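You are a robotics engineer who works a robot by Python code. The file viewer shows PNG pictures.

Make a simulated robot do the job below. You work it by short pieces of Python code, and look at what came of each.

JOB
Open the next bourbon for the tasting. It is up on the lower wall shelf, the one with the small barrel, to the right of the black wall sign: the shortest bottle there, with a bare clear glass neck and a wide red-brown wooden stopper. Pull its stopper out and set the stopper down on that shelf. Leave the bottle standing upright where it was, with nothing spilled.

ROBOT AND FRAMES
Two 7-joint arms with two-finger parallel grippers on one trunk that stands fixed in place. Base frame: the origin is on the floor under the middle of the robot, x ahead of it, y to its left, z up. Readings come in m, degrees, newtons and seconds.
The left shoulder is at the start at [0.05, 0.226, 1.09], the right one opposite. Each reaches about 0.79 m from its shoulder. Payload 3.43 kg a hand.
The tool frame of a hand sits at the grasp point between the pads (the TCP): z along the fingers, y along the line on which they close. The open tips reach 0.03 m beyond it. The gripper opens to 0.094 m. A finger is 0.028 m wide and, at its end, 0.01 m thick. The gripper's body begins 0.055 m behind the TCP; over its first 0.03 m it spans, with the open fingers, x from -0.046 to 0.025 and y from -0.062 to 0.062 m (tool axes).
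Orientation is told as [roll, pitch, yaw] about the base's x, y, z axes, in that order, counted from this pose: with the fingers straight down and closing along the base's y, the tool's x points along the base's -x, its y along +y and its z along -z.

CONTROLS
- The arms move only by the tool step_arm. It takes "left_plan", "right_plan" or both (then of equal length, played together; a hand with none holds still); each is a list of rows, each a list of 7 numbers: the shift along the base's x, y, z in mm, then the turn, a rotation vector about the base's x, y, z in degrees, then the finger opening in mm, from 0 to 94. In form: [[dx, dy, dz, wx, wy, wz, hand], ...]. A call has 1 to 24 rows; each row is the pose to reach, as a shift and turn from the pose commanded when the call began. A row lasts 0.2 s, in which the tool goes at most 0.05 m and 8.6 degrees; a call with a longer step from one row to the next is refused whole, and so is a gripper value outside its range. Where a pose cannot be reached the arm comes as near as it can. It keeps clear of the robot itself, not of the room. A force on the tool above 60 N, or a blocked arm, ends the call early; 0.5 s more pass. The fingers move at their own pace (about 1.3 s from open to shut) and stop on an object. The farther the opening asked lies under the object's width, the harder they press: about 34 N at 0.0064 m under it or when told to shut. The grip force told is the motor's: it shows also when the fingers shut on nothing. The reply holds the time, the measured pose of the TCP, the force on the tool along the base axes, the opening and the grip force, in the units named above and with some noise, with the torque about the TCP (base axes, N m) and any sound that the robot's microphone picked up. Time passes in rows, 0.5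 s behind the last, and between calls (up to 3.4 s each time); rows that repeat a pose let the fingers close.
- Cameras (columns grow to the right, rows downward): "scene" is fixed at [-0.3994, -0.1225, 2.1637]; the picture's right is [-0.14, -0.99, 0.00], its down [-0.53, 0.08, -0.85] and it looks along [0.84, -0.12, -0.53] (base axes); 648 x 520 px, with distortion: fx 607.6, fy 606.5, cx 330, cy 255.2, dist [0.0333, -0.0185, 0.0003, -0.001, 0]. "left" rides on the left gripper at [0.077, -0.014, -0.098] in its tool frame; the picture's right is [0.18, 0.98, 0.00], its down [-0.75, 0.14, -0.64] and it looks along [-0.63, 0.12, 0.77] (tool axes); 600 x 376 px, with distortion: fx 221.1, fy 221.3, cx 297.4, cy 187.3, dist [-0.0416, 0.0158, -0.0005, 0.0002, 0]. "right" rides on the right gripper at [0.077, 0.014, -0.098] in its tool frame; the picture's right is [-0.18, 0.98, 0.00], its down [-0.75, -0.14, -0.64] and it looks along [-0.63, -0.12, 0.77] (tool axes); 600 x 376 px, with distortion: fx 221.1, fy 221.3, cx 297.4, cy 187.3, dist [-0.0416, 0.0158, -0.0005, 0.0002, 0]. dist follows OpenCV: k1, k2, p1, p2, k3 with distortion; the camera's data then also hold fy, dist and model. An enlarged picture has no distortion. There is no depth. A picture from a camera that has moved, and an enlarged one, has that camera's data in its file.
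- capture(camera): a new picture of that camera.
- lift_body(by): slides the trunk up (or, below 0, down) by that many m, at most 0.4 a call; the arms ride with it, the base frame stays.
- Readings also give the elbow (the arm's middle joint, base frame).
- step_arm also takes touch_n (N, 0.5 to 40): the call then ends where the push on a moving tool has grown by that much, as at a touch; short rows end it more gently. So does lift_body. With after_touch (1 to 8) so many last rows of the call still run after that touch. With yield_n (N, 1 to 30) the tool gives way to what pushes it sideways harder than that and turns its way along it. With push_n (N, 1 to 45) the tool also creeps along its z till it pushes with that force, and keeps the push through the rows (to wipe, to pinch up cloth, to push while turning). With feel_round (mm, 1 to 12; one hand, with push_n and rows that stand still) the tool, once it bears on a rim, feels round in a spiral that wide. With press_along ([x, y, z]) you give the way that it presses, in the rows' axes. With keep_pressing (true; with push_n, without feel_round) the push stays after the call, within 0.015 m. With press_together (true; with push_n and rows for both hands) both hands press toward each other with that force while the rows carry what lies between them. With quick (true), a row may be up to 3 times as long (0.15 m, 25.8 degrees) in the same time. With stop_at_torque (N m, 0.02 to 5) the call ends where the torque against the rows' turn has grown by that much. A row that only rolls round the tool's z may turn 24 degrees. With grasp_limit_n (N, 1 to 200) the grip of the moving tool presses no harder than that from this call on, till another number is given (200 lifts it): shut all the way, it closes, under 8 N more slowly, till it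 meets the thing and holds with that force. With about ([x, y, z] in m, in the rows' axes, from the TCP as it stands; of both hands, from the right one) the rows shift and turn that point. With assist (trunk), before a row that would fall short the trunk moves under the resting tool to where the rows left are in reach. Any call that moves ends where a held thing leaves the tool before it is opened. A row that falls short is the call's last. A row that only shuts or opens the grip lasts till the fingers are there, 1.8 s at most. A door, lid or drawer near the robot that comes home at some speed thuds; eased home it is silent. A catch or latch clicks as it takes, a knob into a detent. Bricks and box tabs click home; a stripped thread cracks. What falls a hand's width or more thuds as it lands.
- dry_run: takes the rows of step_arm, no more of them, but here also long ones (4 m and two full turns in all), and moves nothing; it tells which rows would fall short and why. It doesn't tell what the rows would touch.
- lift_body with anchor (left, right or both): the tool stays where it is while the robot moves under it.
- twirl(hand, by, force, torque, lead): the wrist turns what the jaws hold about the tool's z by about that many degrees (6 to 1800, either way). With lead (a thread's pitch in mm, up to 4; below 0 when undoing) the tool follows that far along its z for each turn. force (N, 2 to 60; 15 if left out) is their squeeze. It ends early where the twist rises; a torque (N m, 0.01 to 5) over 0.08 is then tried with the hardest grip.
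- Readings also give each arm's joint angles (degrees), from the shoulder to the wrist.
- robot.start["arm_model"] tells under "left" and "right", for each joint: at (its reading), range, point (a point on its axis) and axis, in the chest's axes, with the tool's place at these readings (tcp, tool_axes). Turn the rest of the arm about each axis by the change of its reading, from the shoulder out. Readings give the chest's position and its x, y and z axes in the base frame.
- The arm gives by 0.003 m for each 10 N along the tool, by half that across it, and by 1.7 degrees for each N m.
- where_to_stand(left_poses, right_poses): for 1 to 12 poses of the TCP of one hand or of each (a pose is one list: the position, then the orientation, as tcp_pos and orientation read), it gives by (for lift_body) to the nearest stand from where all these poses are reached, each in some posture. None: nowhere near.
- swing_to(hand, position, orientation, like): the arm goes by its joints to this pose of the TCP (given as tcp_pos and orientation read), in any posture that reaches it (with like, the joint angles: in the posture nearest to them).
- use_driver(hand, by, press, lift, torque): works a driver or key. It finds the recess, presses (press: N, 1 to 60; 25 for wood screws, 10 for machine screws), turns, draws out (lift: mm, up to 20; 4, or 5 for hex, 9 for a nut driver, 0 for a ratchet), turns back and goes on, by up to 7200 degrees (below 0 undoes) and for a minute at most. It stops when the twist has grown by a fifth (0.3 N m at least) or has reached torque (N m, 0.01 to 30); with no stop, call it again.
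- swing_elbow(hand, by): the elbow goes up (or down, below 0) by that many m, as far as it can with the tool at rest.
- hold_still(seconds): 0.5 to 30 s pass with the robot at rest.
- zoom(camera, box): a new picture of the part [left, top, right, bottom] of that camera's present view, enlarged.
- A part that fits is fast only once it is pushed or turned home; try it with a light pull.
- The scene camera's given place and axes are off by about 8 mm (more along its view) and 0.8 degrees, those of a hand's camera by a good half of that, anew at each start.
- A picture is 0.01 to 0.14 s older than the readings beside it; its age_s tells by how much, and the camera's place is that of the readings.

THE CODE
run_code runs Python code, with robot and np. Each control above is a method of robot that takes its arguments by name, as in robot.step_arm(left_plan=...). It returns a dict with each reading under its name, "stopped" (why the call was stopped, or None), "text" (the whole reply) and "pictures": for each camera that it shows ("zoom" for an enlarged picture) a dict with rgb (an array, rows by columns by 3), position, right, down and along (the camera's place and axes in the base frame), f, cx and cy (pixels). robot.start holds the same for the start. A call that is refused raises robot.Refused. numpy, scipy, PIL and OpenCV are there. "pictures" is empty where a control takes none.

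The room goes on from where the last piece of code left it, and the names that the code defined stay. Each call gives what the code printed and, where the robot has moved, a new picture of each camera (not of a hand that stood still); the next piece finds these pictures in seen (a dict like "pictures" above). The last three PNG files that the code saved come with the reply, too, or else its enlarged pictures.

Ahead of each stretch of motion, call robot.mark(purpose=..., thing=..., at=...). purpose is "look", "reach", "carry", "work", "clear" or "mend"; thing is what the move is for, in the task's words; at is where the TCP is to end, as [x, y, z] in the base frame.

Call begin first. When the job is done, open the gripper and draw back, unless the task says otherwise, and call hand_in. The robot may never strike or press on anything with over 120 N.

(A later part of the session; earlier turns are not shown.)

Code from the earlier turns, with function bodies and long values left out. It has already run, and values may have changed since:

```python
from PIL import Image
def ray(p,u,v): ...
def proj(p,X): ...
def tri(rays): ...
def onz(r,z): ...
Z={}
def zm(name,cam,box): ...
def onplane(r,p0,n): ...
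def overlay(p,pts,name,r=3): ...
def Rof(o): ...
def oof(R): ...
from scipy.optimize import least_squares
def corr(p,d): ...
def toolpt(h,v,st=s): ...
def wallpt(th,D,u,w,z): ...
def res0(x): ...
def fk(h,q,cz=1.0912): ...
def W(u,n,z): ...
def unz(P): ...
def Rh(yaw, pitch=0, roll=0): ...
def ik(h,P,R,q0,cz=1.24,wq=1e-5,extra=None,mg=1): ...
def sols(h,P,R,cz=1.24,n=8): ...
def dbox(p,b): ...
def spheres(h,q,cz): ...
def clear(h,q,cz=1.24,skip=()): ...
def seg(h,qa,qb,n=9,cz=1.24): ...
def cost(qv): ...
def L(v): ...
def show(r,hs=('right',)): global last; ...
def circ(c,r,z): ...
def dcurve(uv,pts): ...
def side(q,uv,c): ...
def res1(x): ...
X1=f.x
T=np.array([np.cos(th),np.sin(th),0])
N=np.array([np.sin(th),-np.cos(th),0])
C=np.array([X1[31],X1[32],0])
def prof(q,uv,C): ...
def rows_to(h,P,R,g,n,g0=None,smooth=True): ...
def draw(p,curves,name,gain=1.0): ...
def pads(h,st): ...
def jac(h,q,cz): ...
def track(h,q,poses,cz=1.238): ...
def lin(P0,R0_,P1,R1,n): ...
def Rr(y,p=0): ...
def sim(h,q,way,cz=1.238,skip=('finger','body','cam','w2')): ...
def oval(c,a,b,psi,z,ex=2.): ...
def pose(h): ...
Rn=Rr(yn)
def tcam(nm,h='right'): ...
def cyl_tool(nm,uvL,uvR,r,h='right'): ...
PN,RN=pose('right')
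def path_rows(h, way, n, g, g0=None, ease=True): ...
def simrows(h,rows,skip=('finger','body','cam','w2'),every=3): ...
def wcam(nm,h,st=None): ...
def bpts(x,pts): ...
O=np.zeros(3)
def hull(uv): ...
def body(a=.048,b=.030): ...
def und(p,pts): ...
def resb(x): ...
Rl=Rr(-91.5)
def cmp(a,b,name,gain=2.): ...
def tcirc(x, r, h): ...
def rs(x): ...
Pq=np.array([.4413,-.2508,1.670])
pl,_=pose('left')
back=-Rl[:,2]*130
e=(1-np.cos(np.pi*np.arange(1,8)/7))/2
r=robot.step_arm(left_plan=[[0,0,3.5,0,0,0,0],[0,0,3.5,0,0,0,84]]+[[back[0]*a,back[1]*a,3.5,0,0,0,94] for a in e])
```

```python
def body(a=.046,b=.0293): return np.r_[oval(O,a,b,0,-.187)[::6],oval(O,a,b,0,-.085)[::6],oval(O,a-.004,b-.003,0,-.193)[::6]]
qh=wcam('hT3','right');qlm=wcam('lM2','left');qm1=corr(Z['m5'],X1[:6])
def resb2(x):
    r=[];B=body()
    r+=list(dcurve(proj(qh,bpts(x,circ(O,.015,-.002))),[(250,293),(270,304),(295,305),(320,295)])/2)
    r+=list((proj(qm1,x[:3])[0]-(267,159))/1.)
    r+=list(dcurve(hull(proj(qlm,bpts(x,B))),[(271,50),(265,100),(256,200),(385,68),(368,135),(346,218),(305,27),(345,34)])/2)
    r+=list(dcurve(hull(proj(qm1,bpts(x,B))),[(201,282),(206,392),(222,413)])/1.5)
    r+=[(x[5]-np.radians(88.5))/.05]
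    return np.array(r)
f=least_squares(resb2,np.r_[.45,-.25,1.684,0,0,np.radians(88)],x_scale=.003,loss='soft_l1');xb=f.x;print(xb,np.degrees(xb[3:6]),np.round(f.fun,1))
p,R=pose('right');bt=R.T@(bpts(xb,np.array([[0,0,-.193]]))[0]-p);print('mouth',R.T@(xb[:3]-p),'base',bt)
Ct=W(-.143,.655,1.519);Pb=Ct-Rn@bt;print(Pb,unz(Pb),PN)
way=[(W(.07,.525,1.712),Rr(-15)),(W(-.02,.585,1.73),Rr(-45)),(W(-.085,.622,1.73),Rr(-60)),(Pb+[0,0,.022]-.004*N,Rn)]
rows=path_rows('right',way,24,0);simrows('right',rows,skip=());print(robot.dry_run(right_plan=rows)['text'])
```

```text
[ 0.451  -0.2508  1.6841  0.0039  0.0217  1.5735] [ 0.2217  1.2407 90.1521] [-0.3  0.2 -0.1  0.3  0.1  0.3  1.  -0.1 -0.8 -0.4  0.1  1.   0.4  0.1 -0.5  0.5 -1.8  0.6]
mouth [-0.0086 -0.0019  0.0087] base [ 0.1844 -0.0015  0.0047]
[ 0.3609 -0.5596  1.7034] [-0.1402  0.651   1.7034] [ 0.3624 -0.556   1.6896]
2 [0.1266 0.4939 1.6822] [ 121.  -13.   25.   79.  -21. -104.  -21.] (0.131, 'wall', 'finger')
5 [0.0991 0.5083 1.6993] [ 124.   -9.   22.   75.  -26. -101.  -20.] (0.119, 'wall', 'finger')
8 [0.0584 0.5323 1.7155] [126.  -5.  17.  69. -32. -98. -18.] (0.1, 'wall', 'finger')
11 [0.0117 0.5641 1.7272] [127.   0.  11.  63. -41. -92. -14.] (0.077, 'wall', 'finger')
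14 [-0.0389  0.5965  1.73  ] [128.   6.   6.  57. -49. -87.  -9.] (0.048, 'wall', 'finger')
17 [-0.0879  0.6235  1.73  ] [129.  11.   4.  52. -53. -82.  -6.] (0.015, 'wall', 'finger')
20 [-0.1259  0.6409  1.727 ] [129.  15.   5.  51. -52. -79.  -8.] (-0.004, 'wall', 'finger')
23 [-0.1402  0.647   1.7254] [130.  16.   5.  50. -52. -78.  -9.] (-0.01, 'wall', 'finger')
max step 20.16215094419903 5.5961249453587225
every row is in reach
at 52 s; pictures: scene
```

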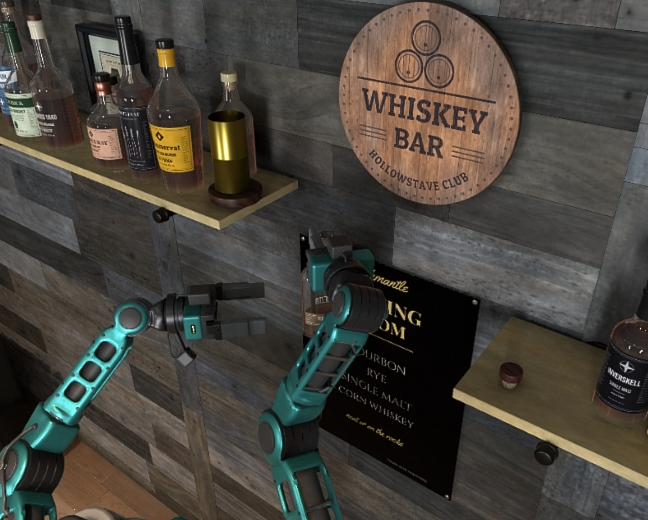

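```python
simrows('right',rows,every=6)
robot.mark(purpose='carry',thing="the bourbon bottle",at=L(Pb))
r=robot.step_arm(right_plan=rows);show(r)
zm('hT4','right',[180,40,420,240]);cmp('hT3','hT4','ch')
zm('baseR','scene',[472,272,559,342]);zm('lR','left',[190,0,360,107])
Image.fromarray(np.clip(Z['lR']['rgb']*2.,0,255).astype('uint8')).save('lR.png')
```

```text
5 [0.0991 0.5083 1.6993] [ 124.   -9.   22.   75.  -26. -101.  -20.] (0.15, 'shelf', 'fore')
11 [0.0117 0.5641 1.7272] [127.   0.  11.  63. -41. -92. -14.] (0.127, 'shelf', 'fore')
17 [-0.0879  0.6235  1.73  ] [129.  11.   4.  52. -53. -82.  -6.] (0.077, 'shelf', 'fore')
23 [-0.1402  0.647   1.7254] [130.  16.   5.  50. -52. -78.  -9.] (0.041, 'shelf', 'fore')
max step 20.16215094419903 5.5961249453587225
t 57.6 stopped None chest [0.0008, -0.0007, 1.2395]
  right [0.3568, -0.5576, 1.727] unz [-0.1417  0.6466  1.727 ] [67.0, -89.9, -128.9] F [-0.6, 0.0, -5.6] M [0.01, 0.01, -0.02] w 0.0293 34.0
    q [130.3, 17.0, 4.1, 50.2, -50.4, -79.0, -8.6] elbow [-0.041   0.4052  1.4402] (0.038, 'shelf', 'fore')
at 58 s; pictures: scene, right, ch.png, baseR.png, lR.png
```

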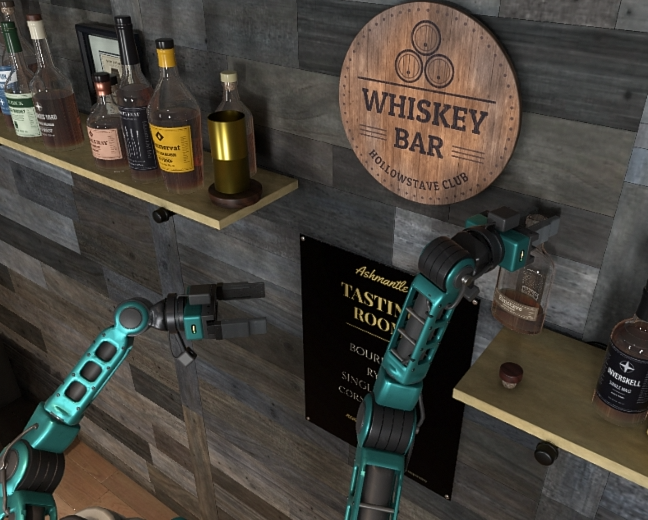

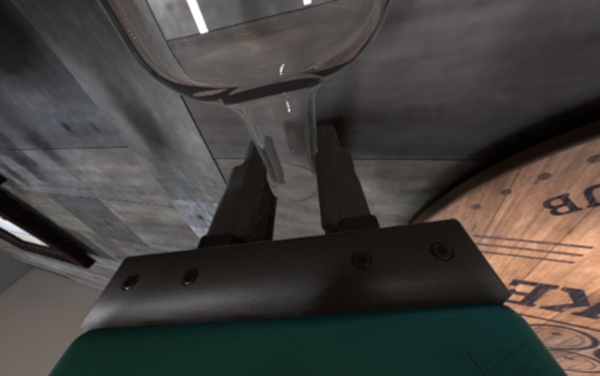

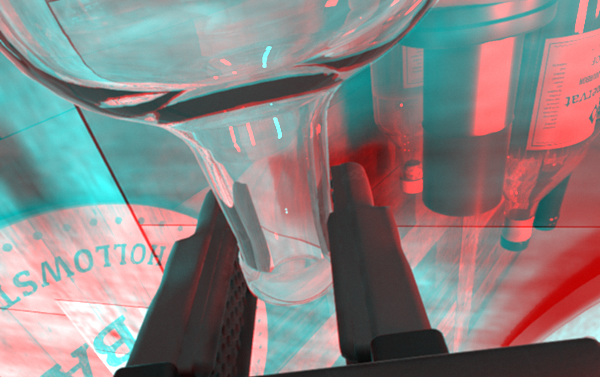

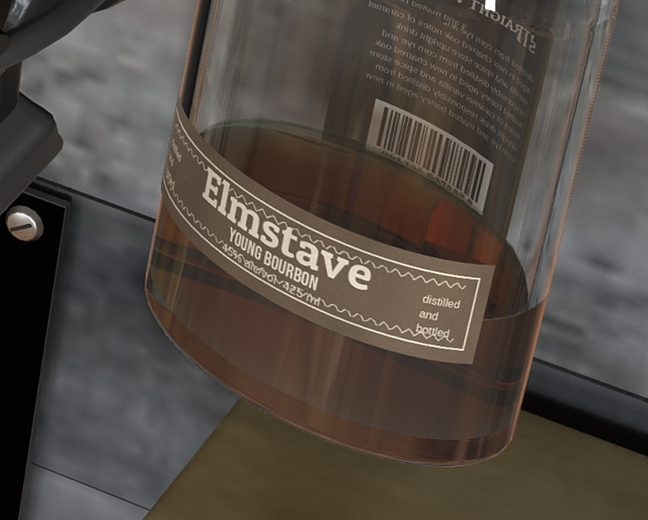

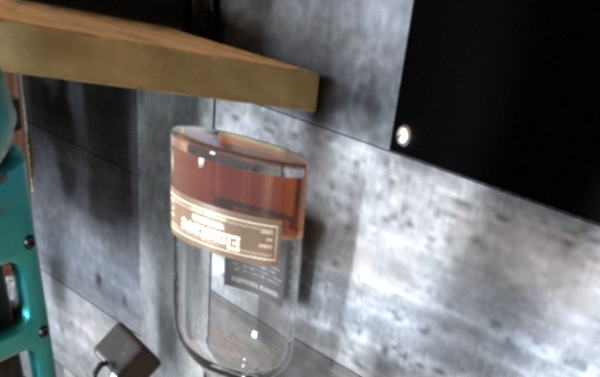

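```python
qq=corr(Z['baseR'],X1[:6]);pts=[(146,290),(155,317),(185,355),(235,395),(300,432),(370,456),(430,466),(470,464),(500,452),(513,438)]
p,R=pose('right');dz=p[2]-1.7036;print(p,dz)
f=least_squares(lambda x:dcurve(proj(qq,oval(x[:2],.0479,.0303,x[2],1.5201+dz)),pts),[C[0],C[1],.37],x_scale=[.01,.01,.1]);print(unz(np.r_[f.x[:2],0]),np.degrees(f.x[2]),np.round(f.fun,1),'orig',unz(C))
sim('right',last['right_joint angles'],[('down',p+[0,0,-.025]+.003*N,R)])
```

```text
[ 0.3563 -0.5573  1.7269] 0.02326180549699597
[-0.1418  0.6498  0.    ] 25.008814809902862 [-0.8  0.1  0.3  0.3  1.2 -0.1 -0.5 -0.6 -0.6  0.7] orig [-0.1374  0.6585  0.    ]
down     [124.  18.   6.  59. -49. -81. -11.] err 0.0 elb [-0.0285  0.4222  1.4167] (0.034, 'shelf', 'fore')
at 58 s; pictures: none, as the robot has not moved
```

```python
sh=(N*4.5-T*1.0)
zs_=[3,8,13,17,19,20.5,21.5,22.5,23.5,24.5,25.5,26.5,27.5,28.5]
rows=[[sh[0]*min(1,(i+1)/3),sh[1]*min(1,(i+1)/3),-z,0,0,0,0] for i,z in enumerate(zs_)]
robot.mark(purpose='carry',thing="the bourbon bottle",at=L(Pb))
r=robot.step_arm(right_plan=rows,touch_n=5);show(r)
zm('baseP','scene',[472,280,559,350]);zm('lP','left',[190,0,360,107]);cmp('base','baseP','cb',1.6)
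Image.fromarray(np.clip(Z['lP']['rgb']*2.,0,255).astype('uint8')).save('lP.png')
```

```text
t 60.0 stopped stopped in row 10 (right hand): the force on the tool changed by as much as was asked; the commanded pose now lies on the row's line, as far along as the tool got chest [0.0006, -0.0005, 1.2394]
  right [0.3607, -0.5613, 1.7059] unz [-0.1415  0.652   1.7059] [6.3, -89.9, -68.0] F [0.3, 0.7, -2.9] M [-0.04, 0.05, 0.01] w 0.0293 33.9
    q [124.9, 17.6, 5.5, 57.9, -49.1, -80.4, -11.0] elbow [-0.0325  0.4207  1.4232] (0.034, 'shelf', 'fore')
at 60 s; pictures: scene, right, left, baseP.png, cb.png, lP.png
```

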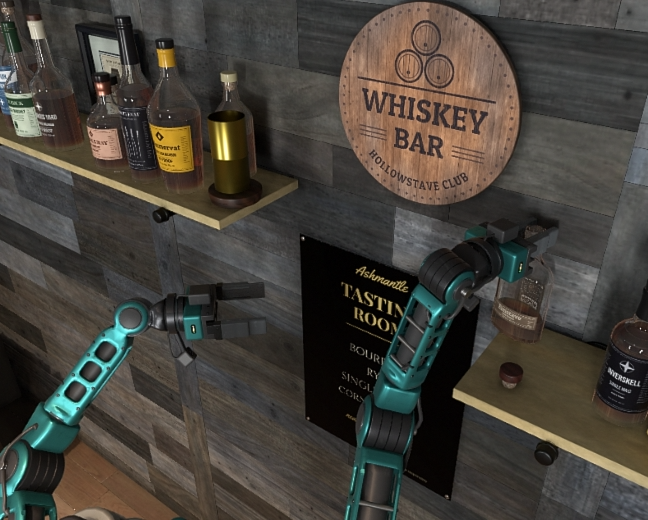

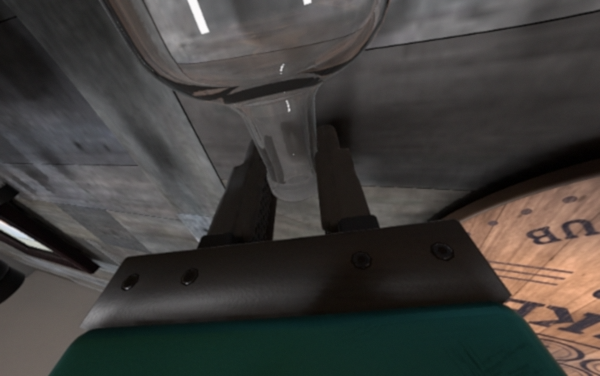

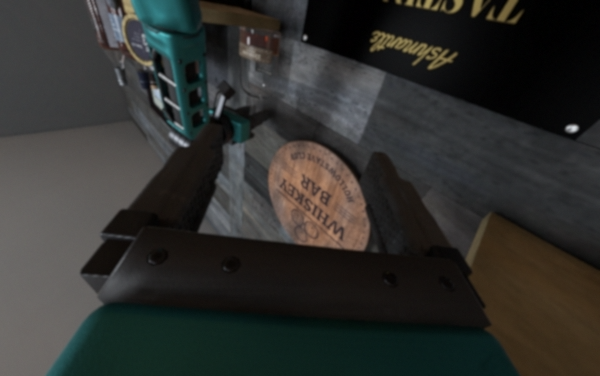

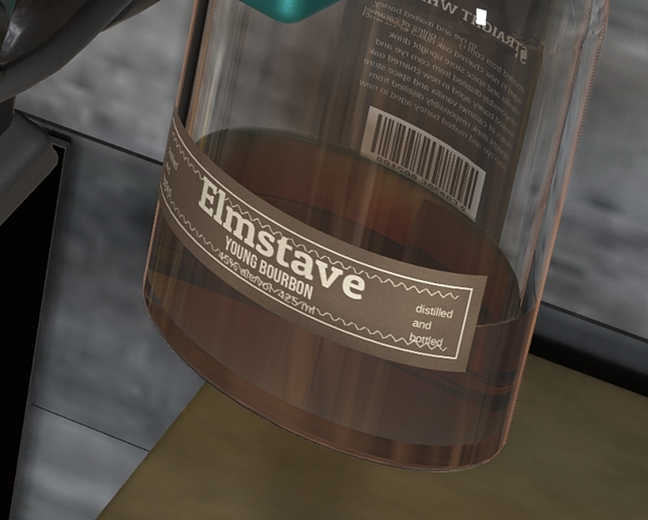

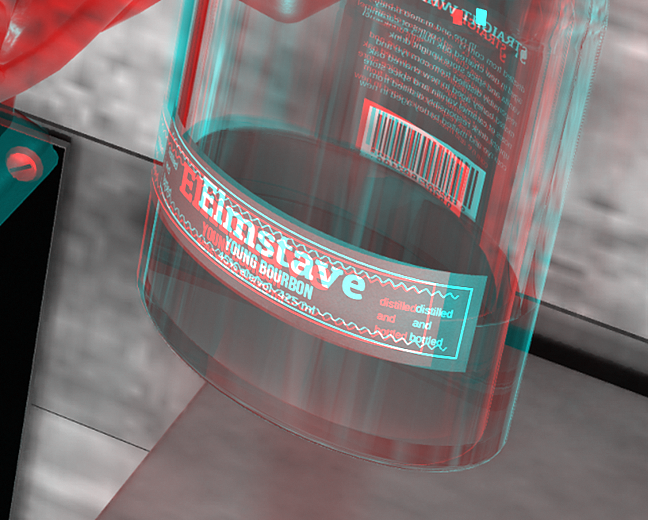

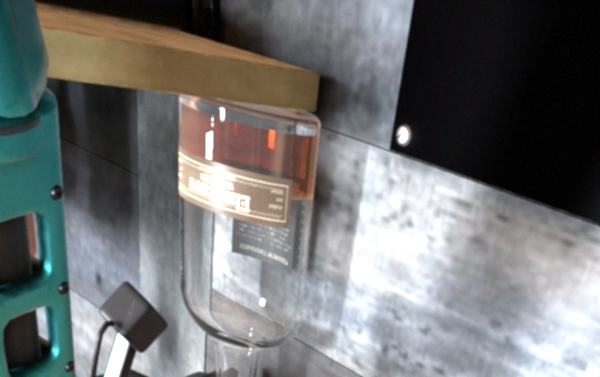

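```python
robot.mark(purpose='clear',thing="the bourbon bottle",at=L(pose('right')[0]-[0,0,.001]))
r=robot.step_arm(right_plan=[[0,0,-1.2,0,0,0,g] for g in(0,0,33,38,48)]);show(r)
zm('baseF','scene',[472,280,559,350]);zm('hF','right',[180,90,420,240]);cmp('base','baseF','cb',1.6)
Image.fromarray(np.clip(Z['hF']['rgb']*2.,0,255).astype('uint8')).save('hF.png')
p,R=pose('right');Pe=p-.17*R[:,2]+[0,0,.015]
rows=path_rows('right',[(Pe,R)],9,48);simrows('right',rows,skip=('finger',));print(robot.dry_run(right_plan=rows)['text'])
```

```text
t 61.3 stopped None chest [0.0005, -0.0003, 1.2395]
  right [0.3601, -0.5607, 1.7025] unz [-0.1415  0.6512  1.7025] [141.6, -89.9, 156.3] F [-0.3, 0.0, 0.2] M [-0.03, 0.01, 0.0] w 0.048 0.1
    q [124.1, 17.6, 5.5, 58.9, -49.2, -80.3, -10.9] elbow [-0.0287  0.4217  1.4164] (0.035, 'shelf', 'fore')
2 [-0.129   0.6103  1.707 ] [124.  14.   4.  65. -51. -86. -13.] (0.055, 'shelf', 'fore')
5 [-0.1041  0.529   1.7143] [125.   8.  -1.  73. -55. -97. -17.] (0.102, 'shelf', 'fore')
8 [-0.0916  0.4884  1.718 ] [ 127.    5.   -3.   75.  -58. -101.  -18.] (0.124, 'shelf', 'elbow')
max step 29.63133246966755 0.0
every row is in reach
at 61 s; pictures: scene, right, left, baseF.png, cb.png, hF.png
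```

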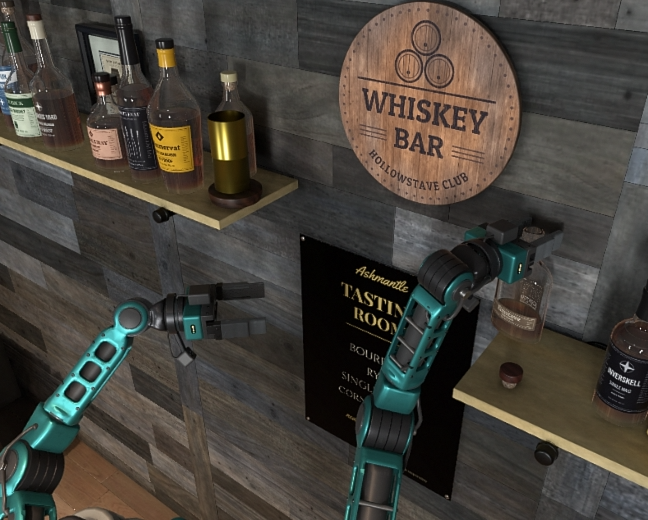

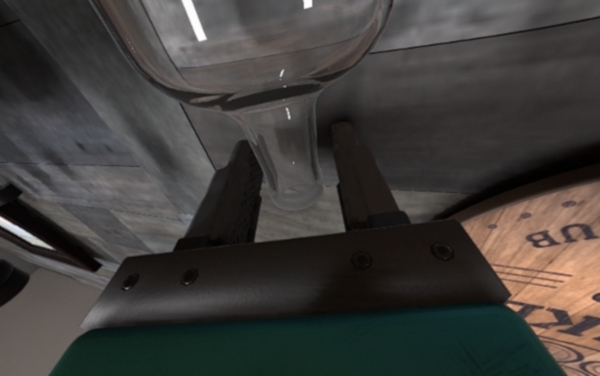

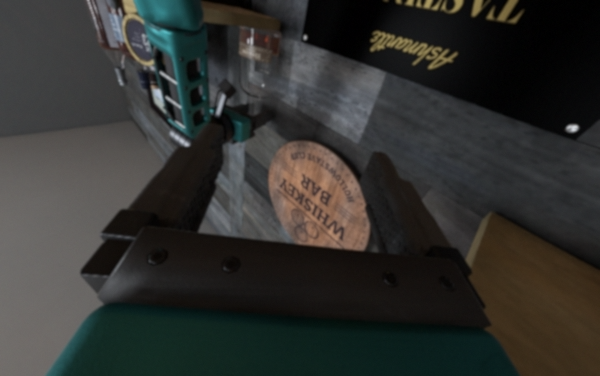

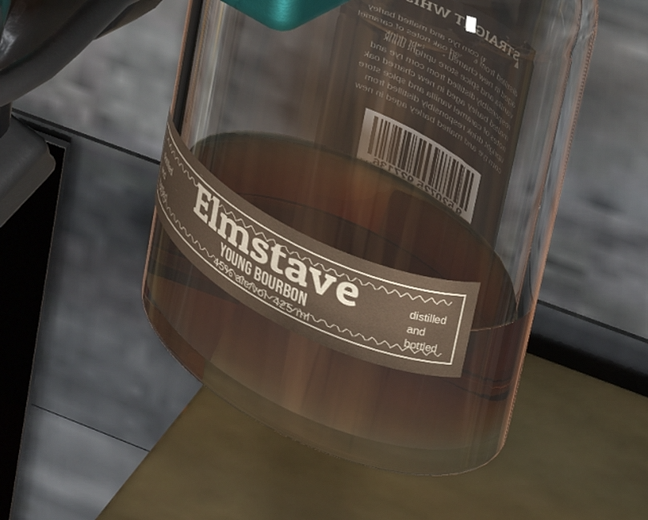

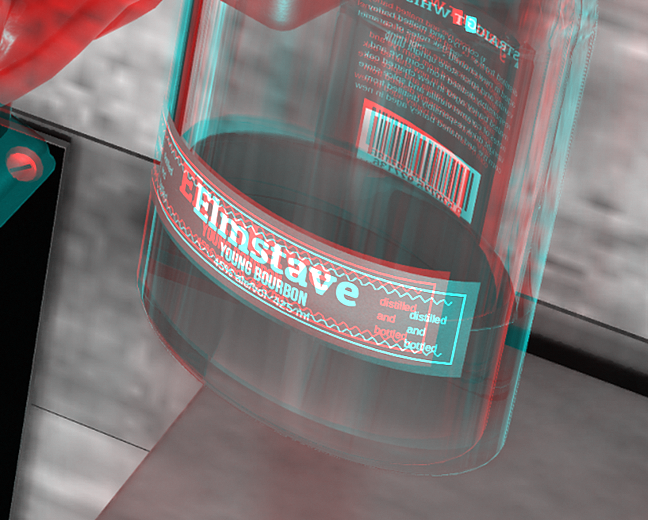

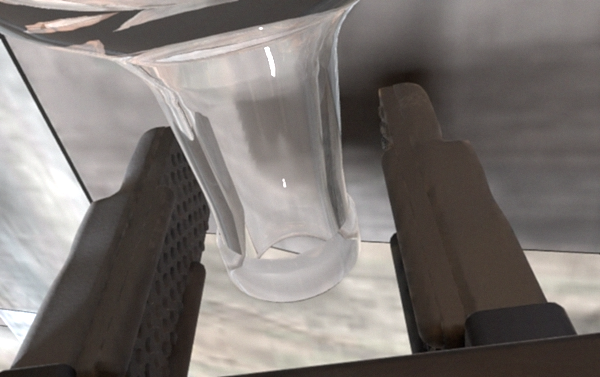

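```python
for i,x in enumerate(rows): x[6]=48 if i<2 else min(94,48+(i-1)*9)
robot.mark(purpose='clear',thing="the bourbon bottle",at=L(Pe))
r=robot.step_arm(right_plan=rows);show(r,('right','left'));print([l for l in r['text'].split('\n') if 'heard' in l])
zm('end','scene',[420,205,648,420]);
```

```text
t 64.2 stopped None chest [0.0005, -0.0003, 1.2395]
  right [0.2799, -0.4114, 1.7188] unz [-0.0927  0.4889  1.7188] [-146.9, -89.7, 84.8] F [0.6, 0.6, 0.3] M [0.02, -0.01, 0.02] w 0.0935 0.2
    q [127.1, 4.9, -3.3, 74.6, -57.7, -101.3, -18.4] elbow [0.021  0.3733 1.4351] (0.123, 'shelf', 'elbow')
  left [0.4521, -0.1123, 1.5497] unz [0.2405 0.399  1.5497] [45.8, -89.8, -137.1] F [-1.0, -0.1, -0.8] M [0.02, 0.0, -0.01] w 0.0939 0.0
    q [110.7, 9.5, -56.9, 61.9, 136.4, -50.2, -31.0] elbow [0.4167 0.0501 1.3554] (0.159, 'up', 'wrist')
[]
at 64 s; pictures: scene, right, end.png
```

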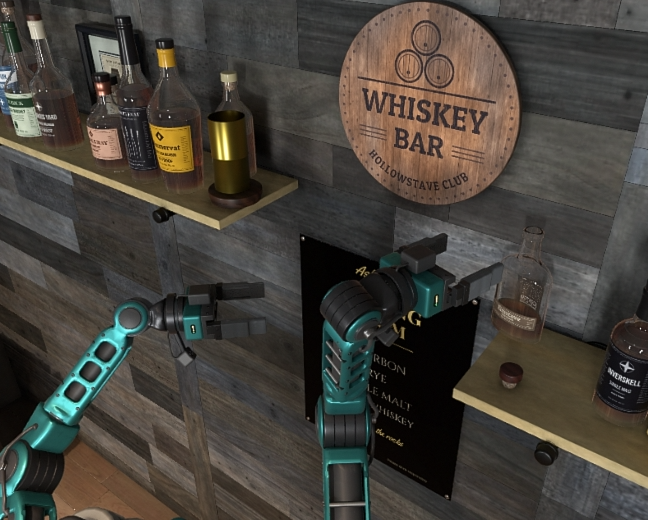

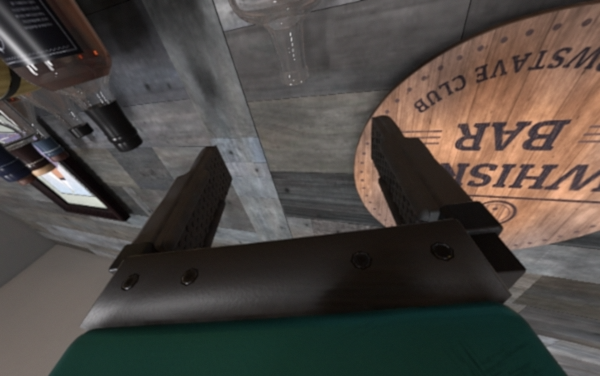

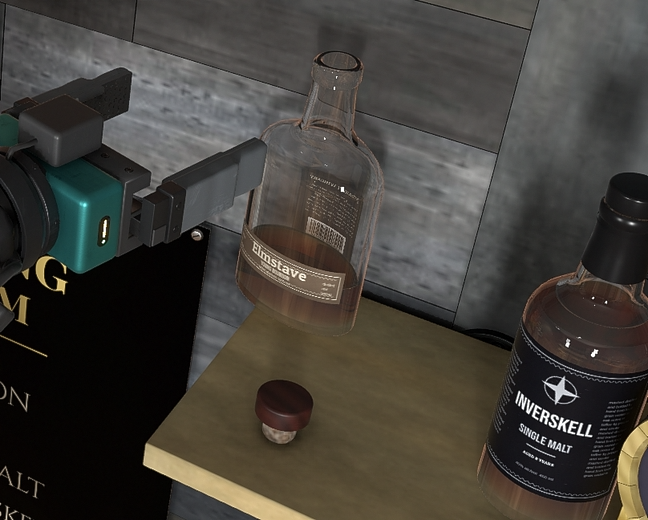

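Request:
hand_in()

```text
Handed in.
```

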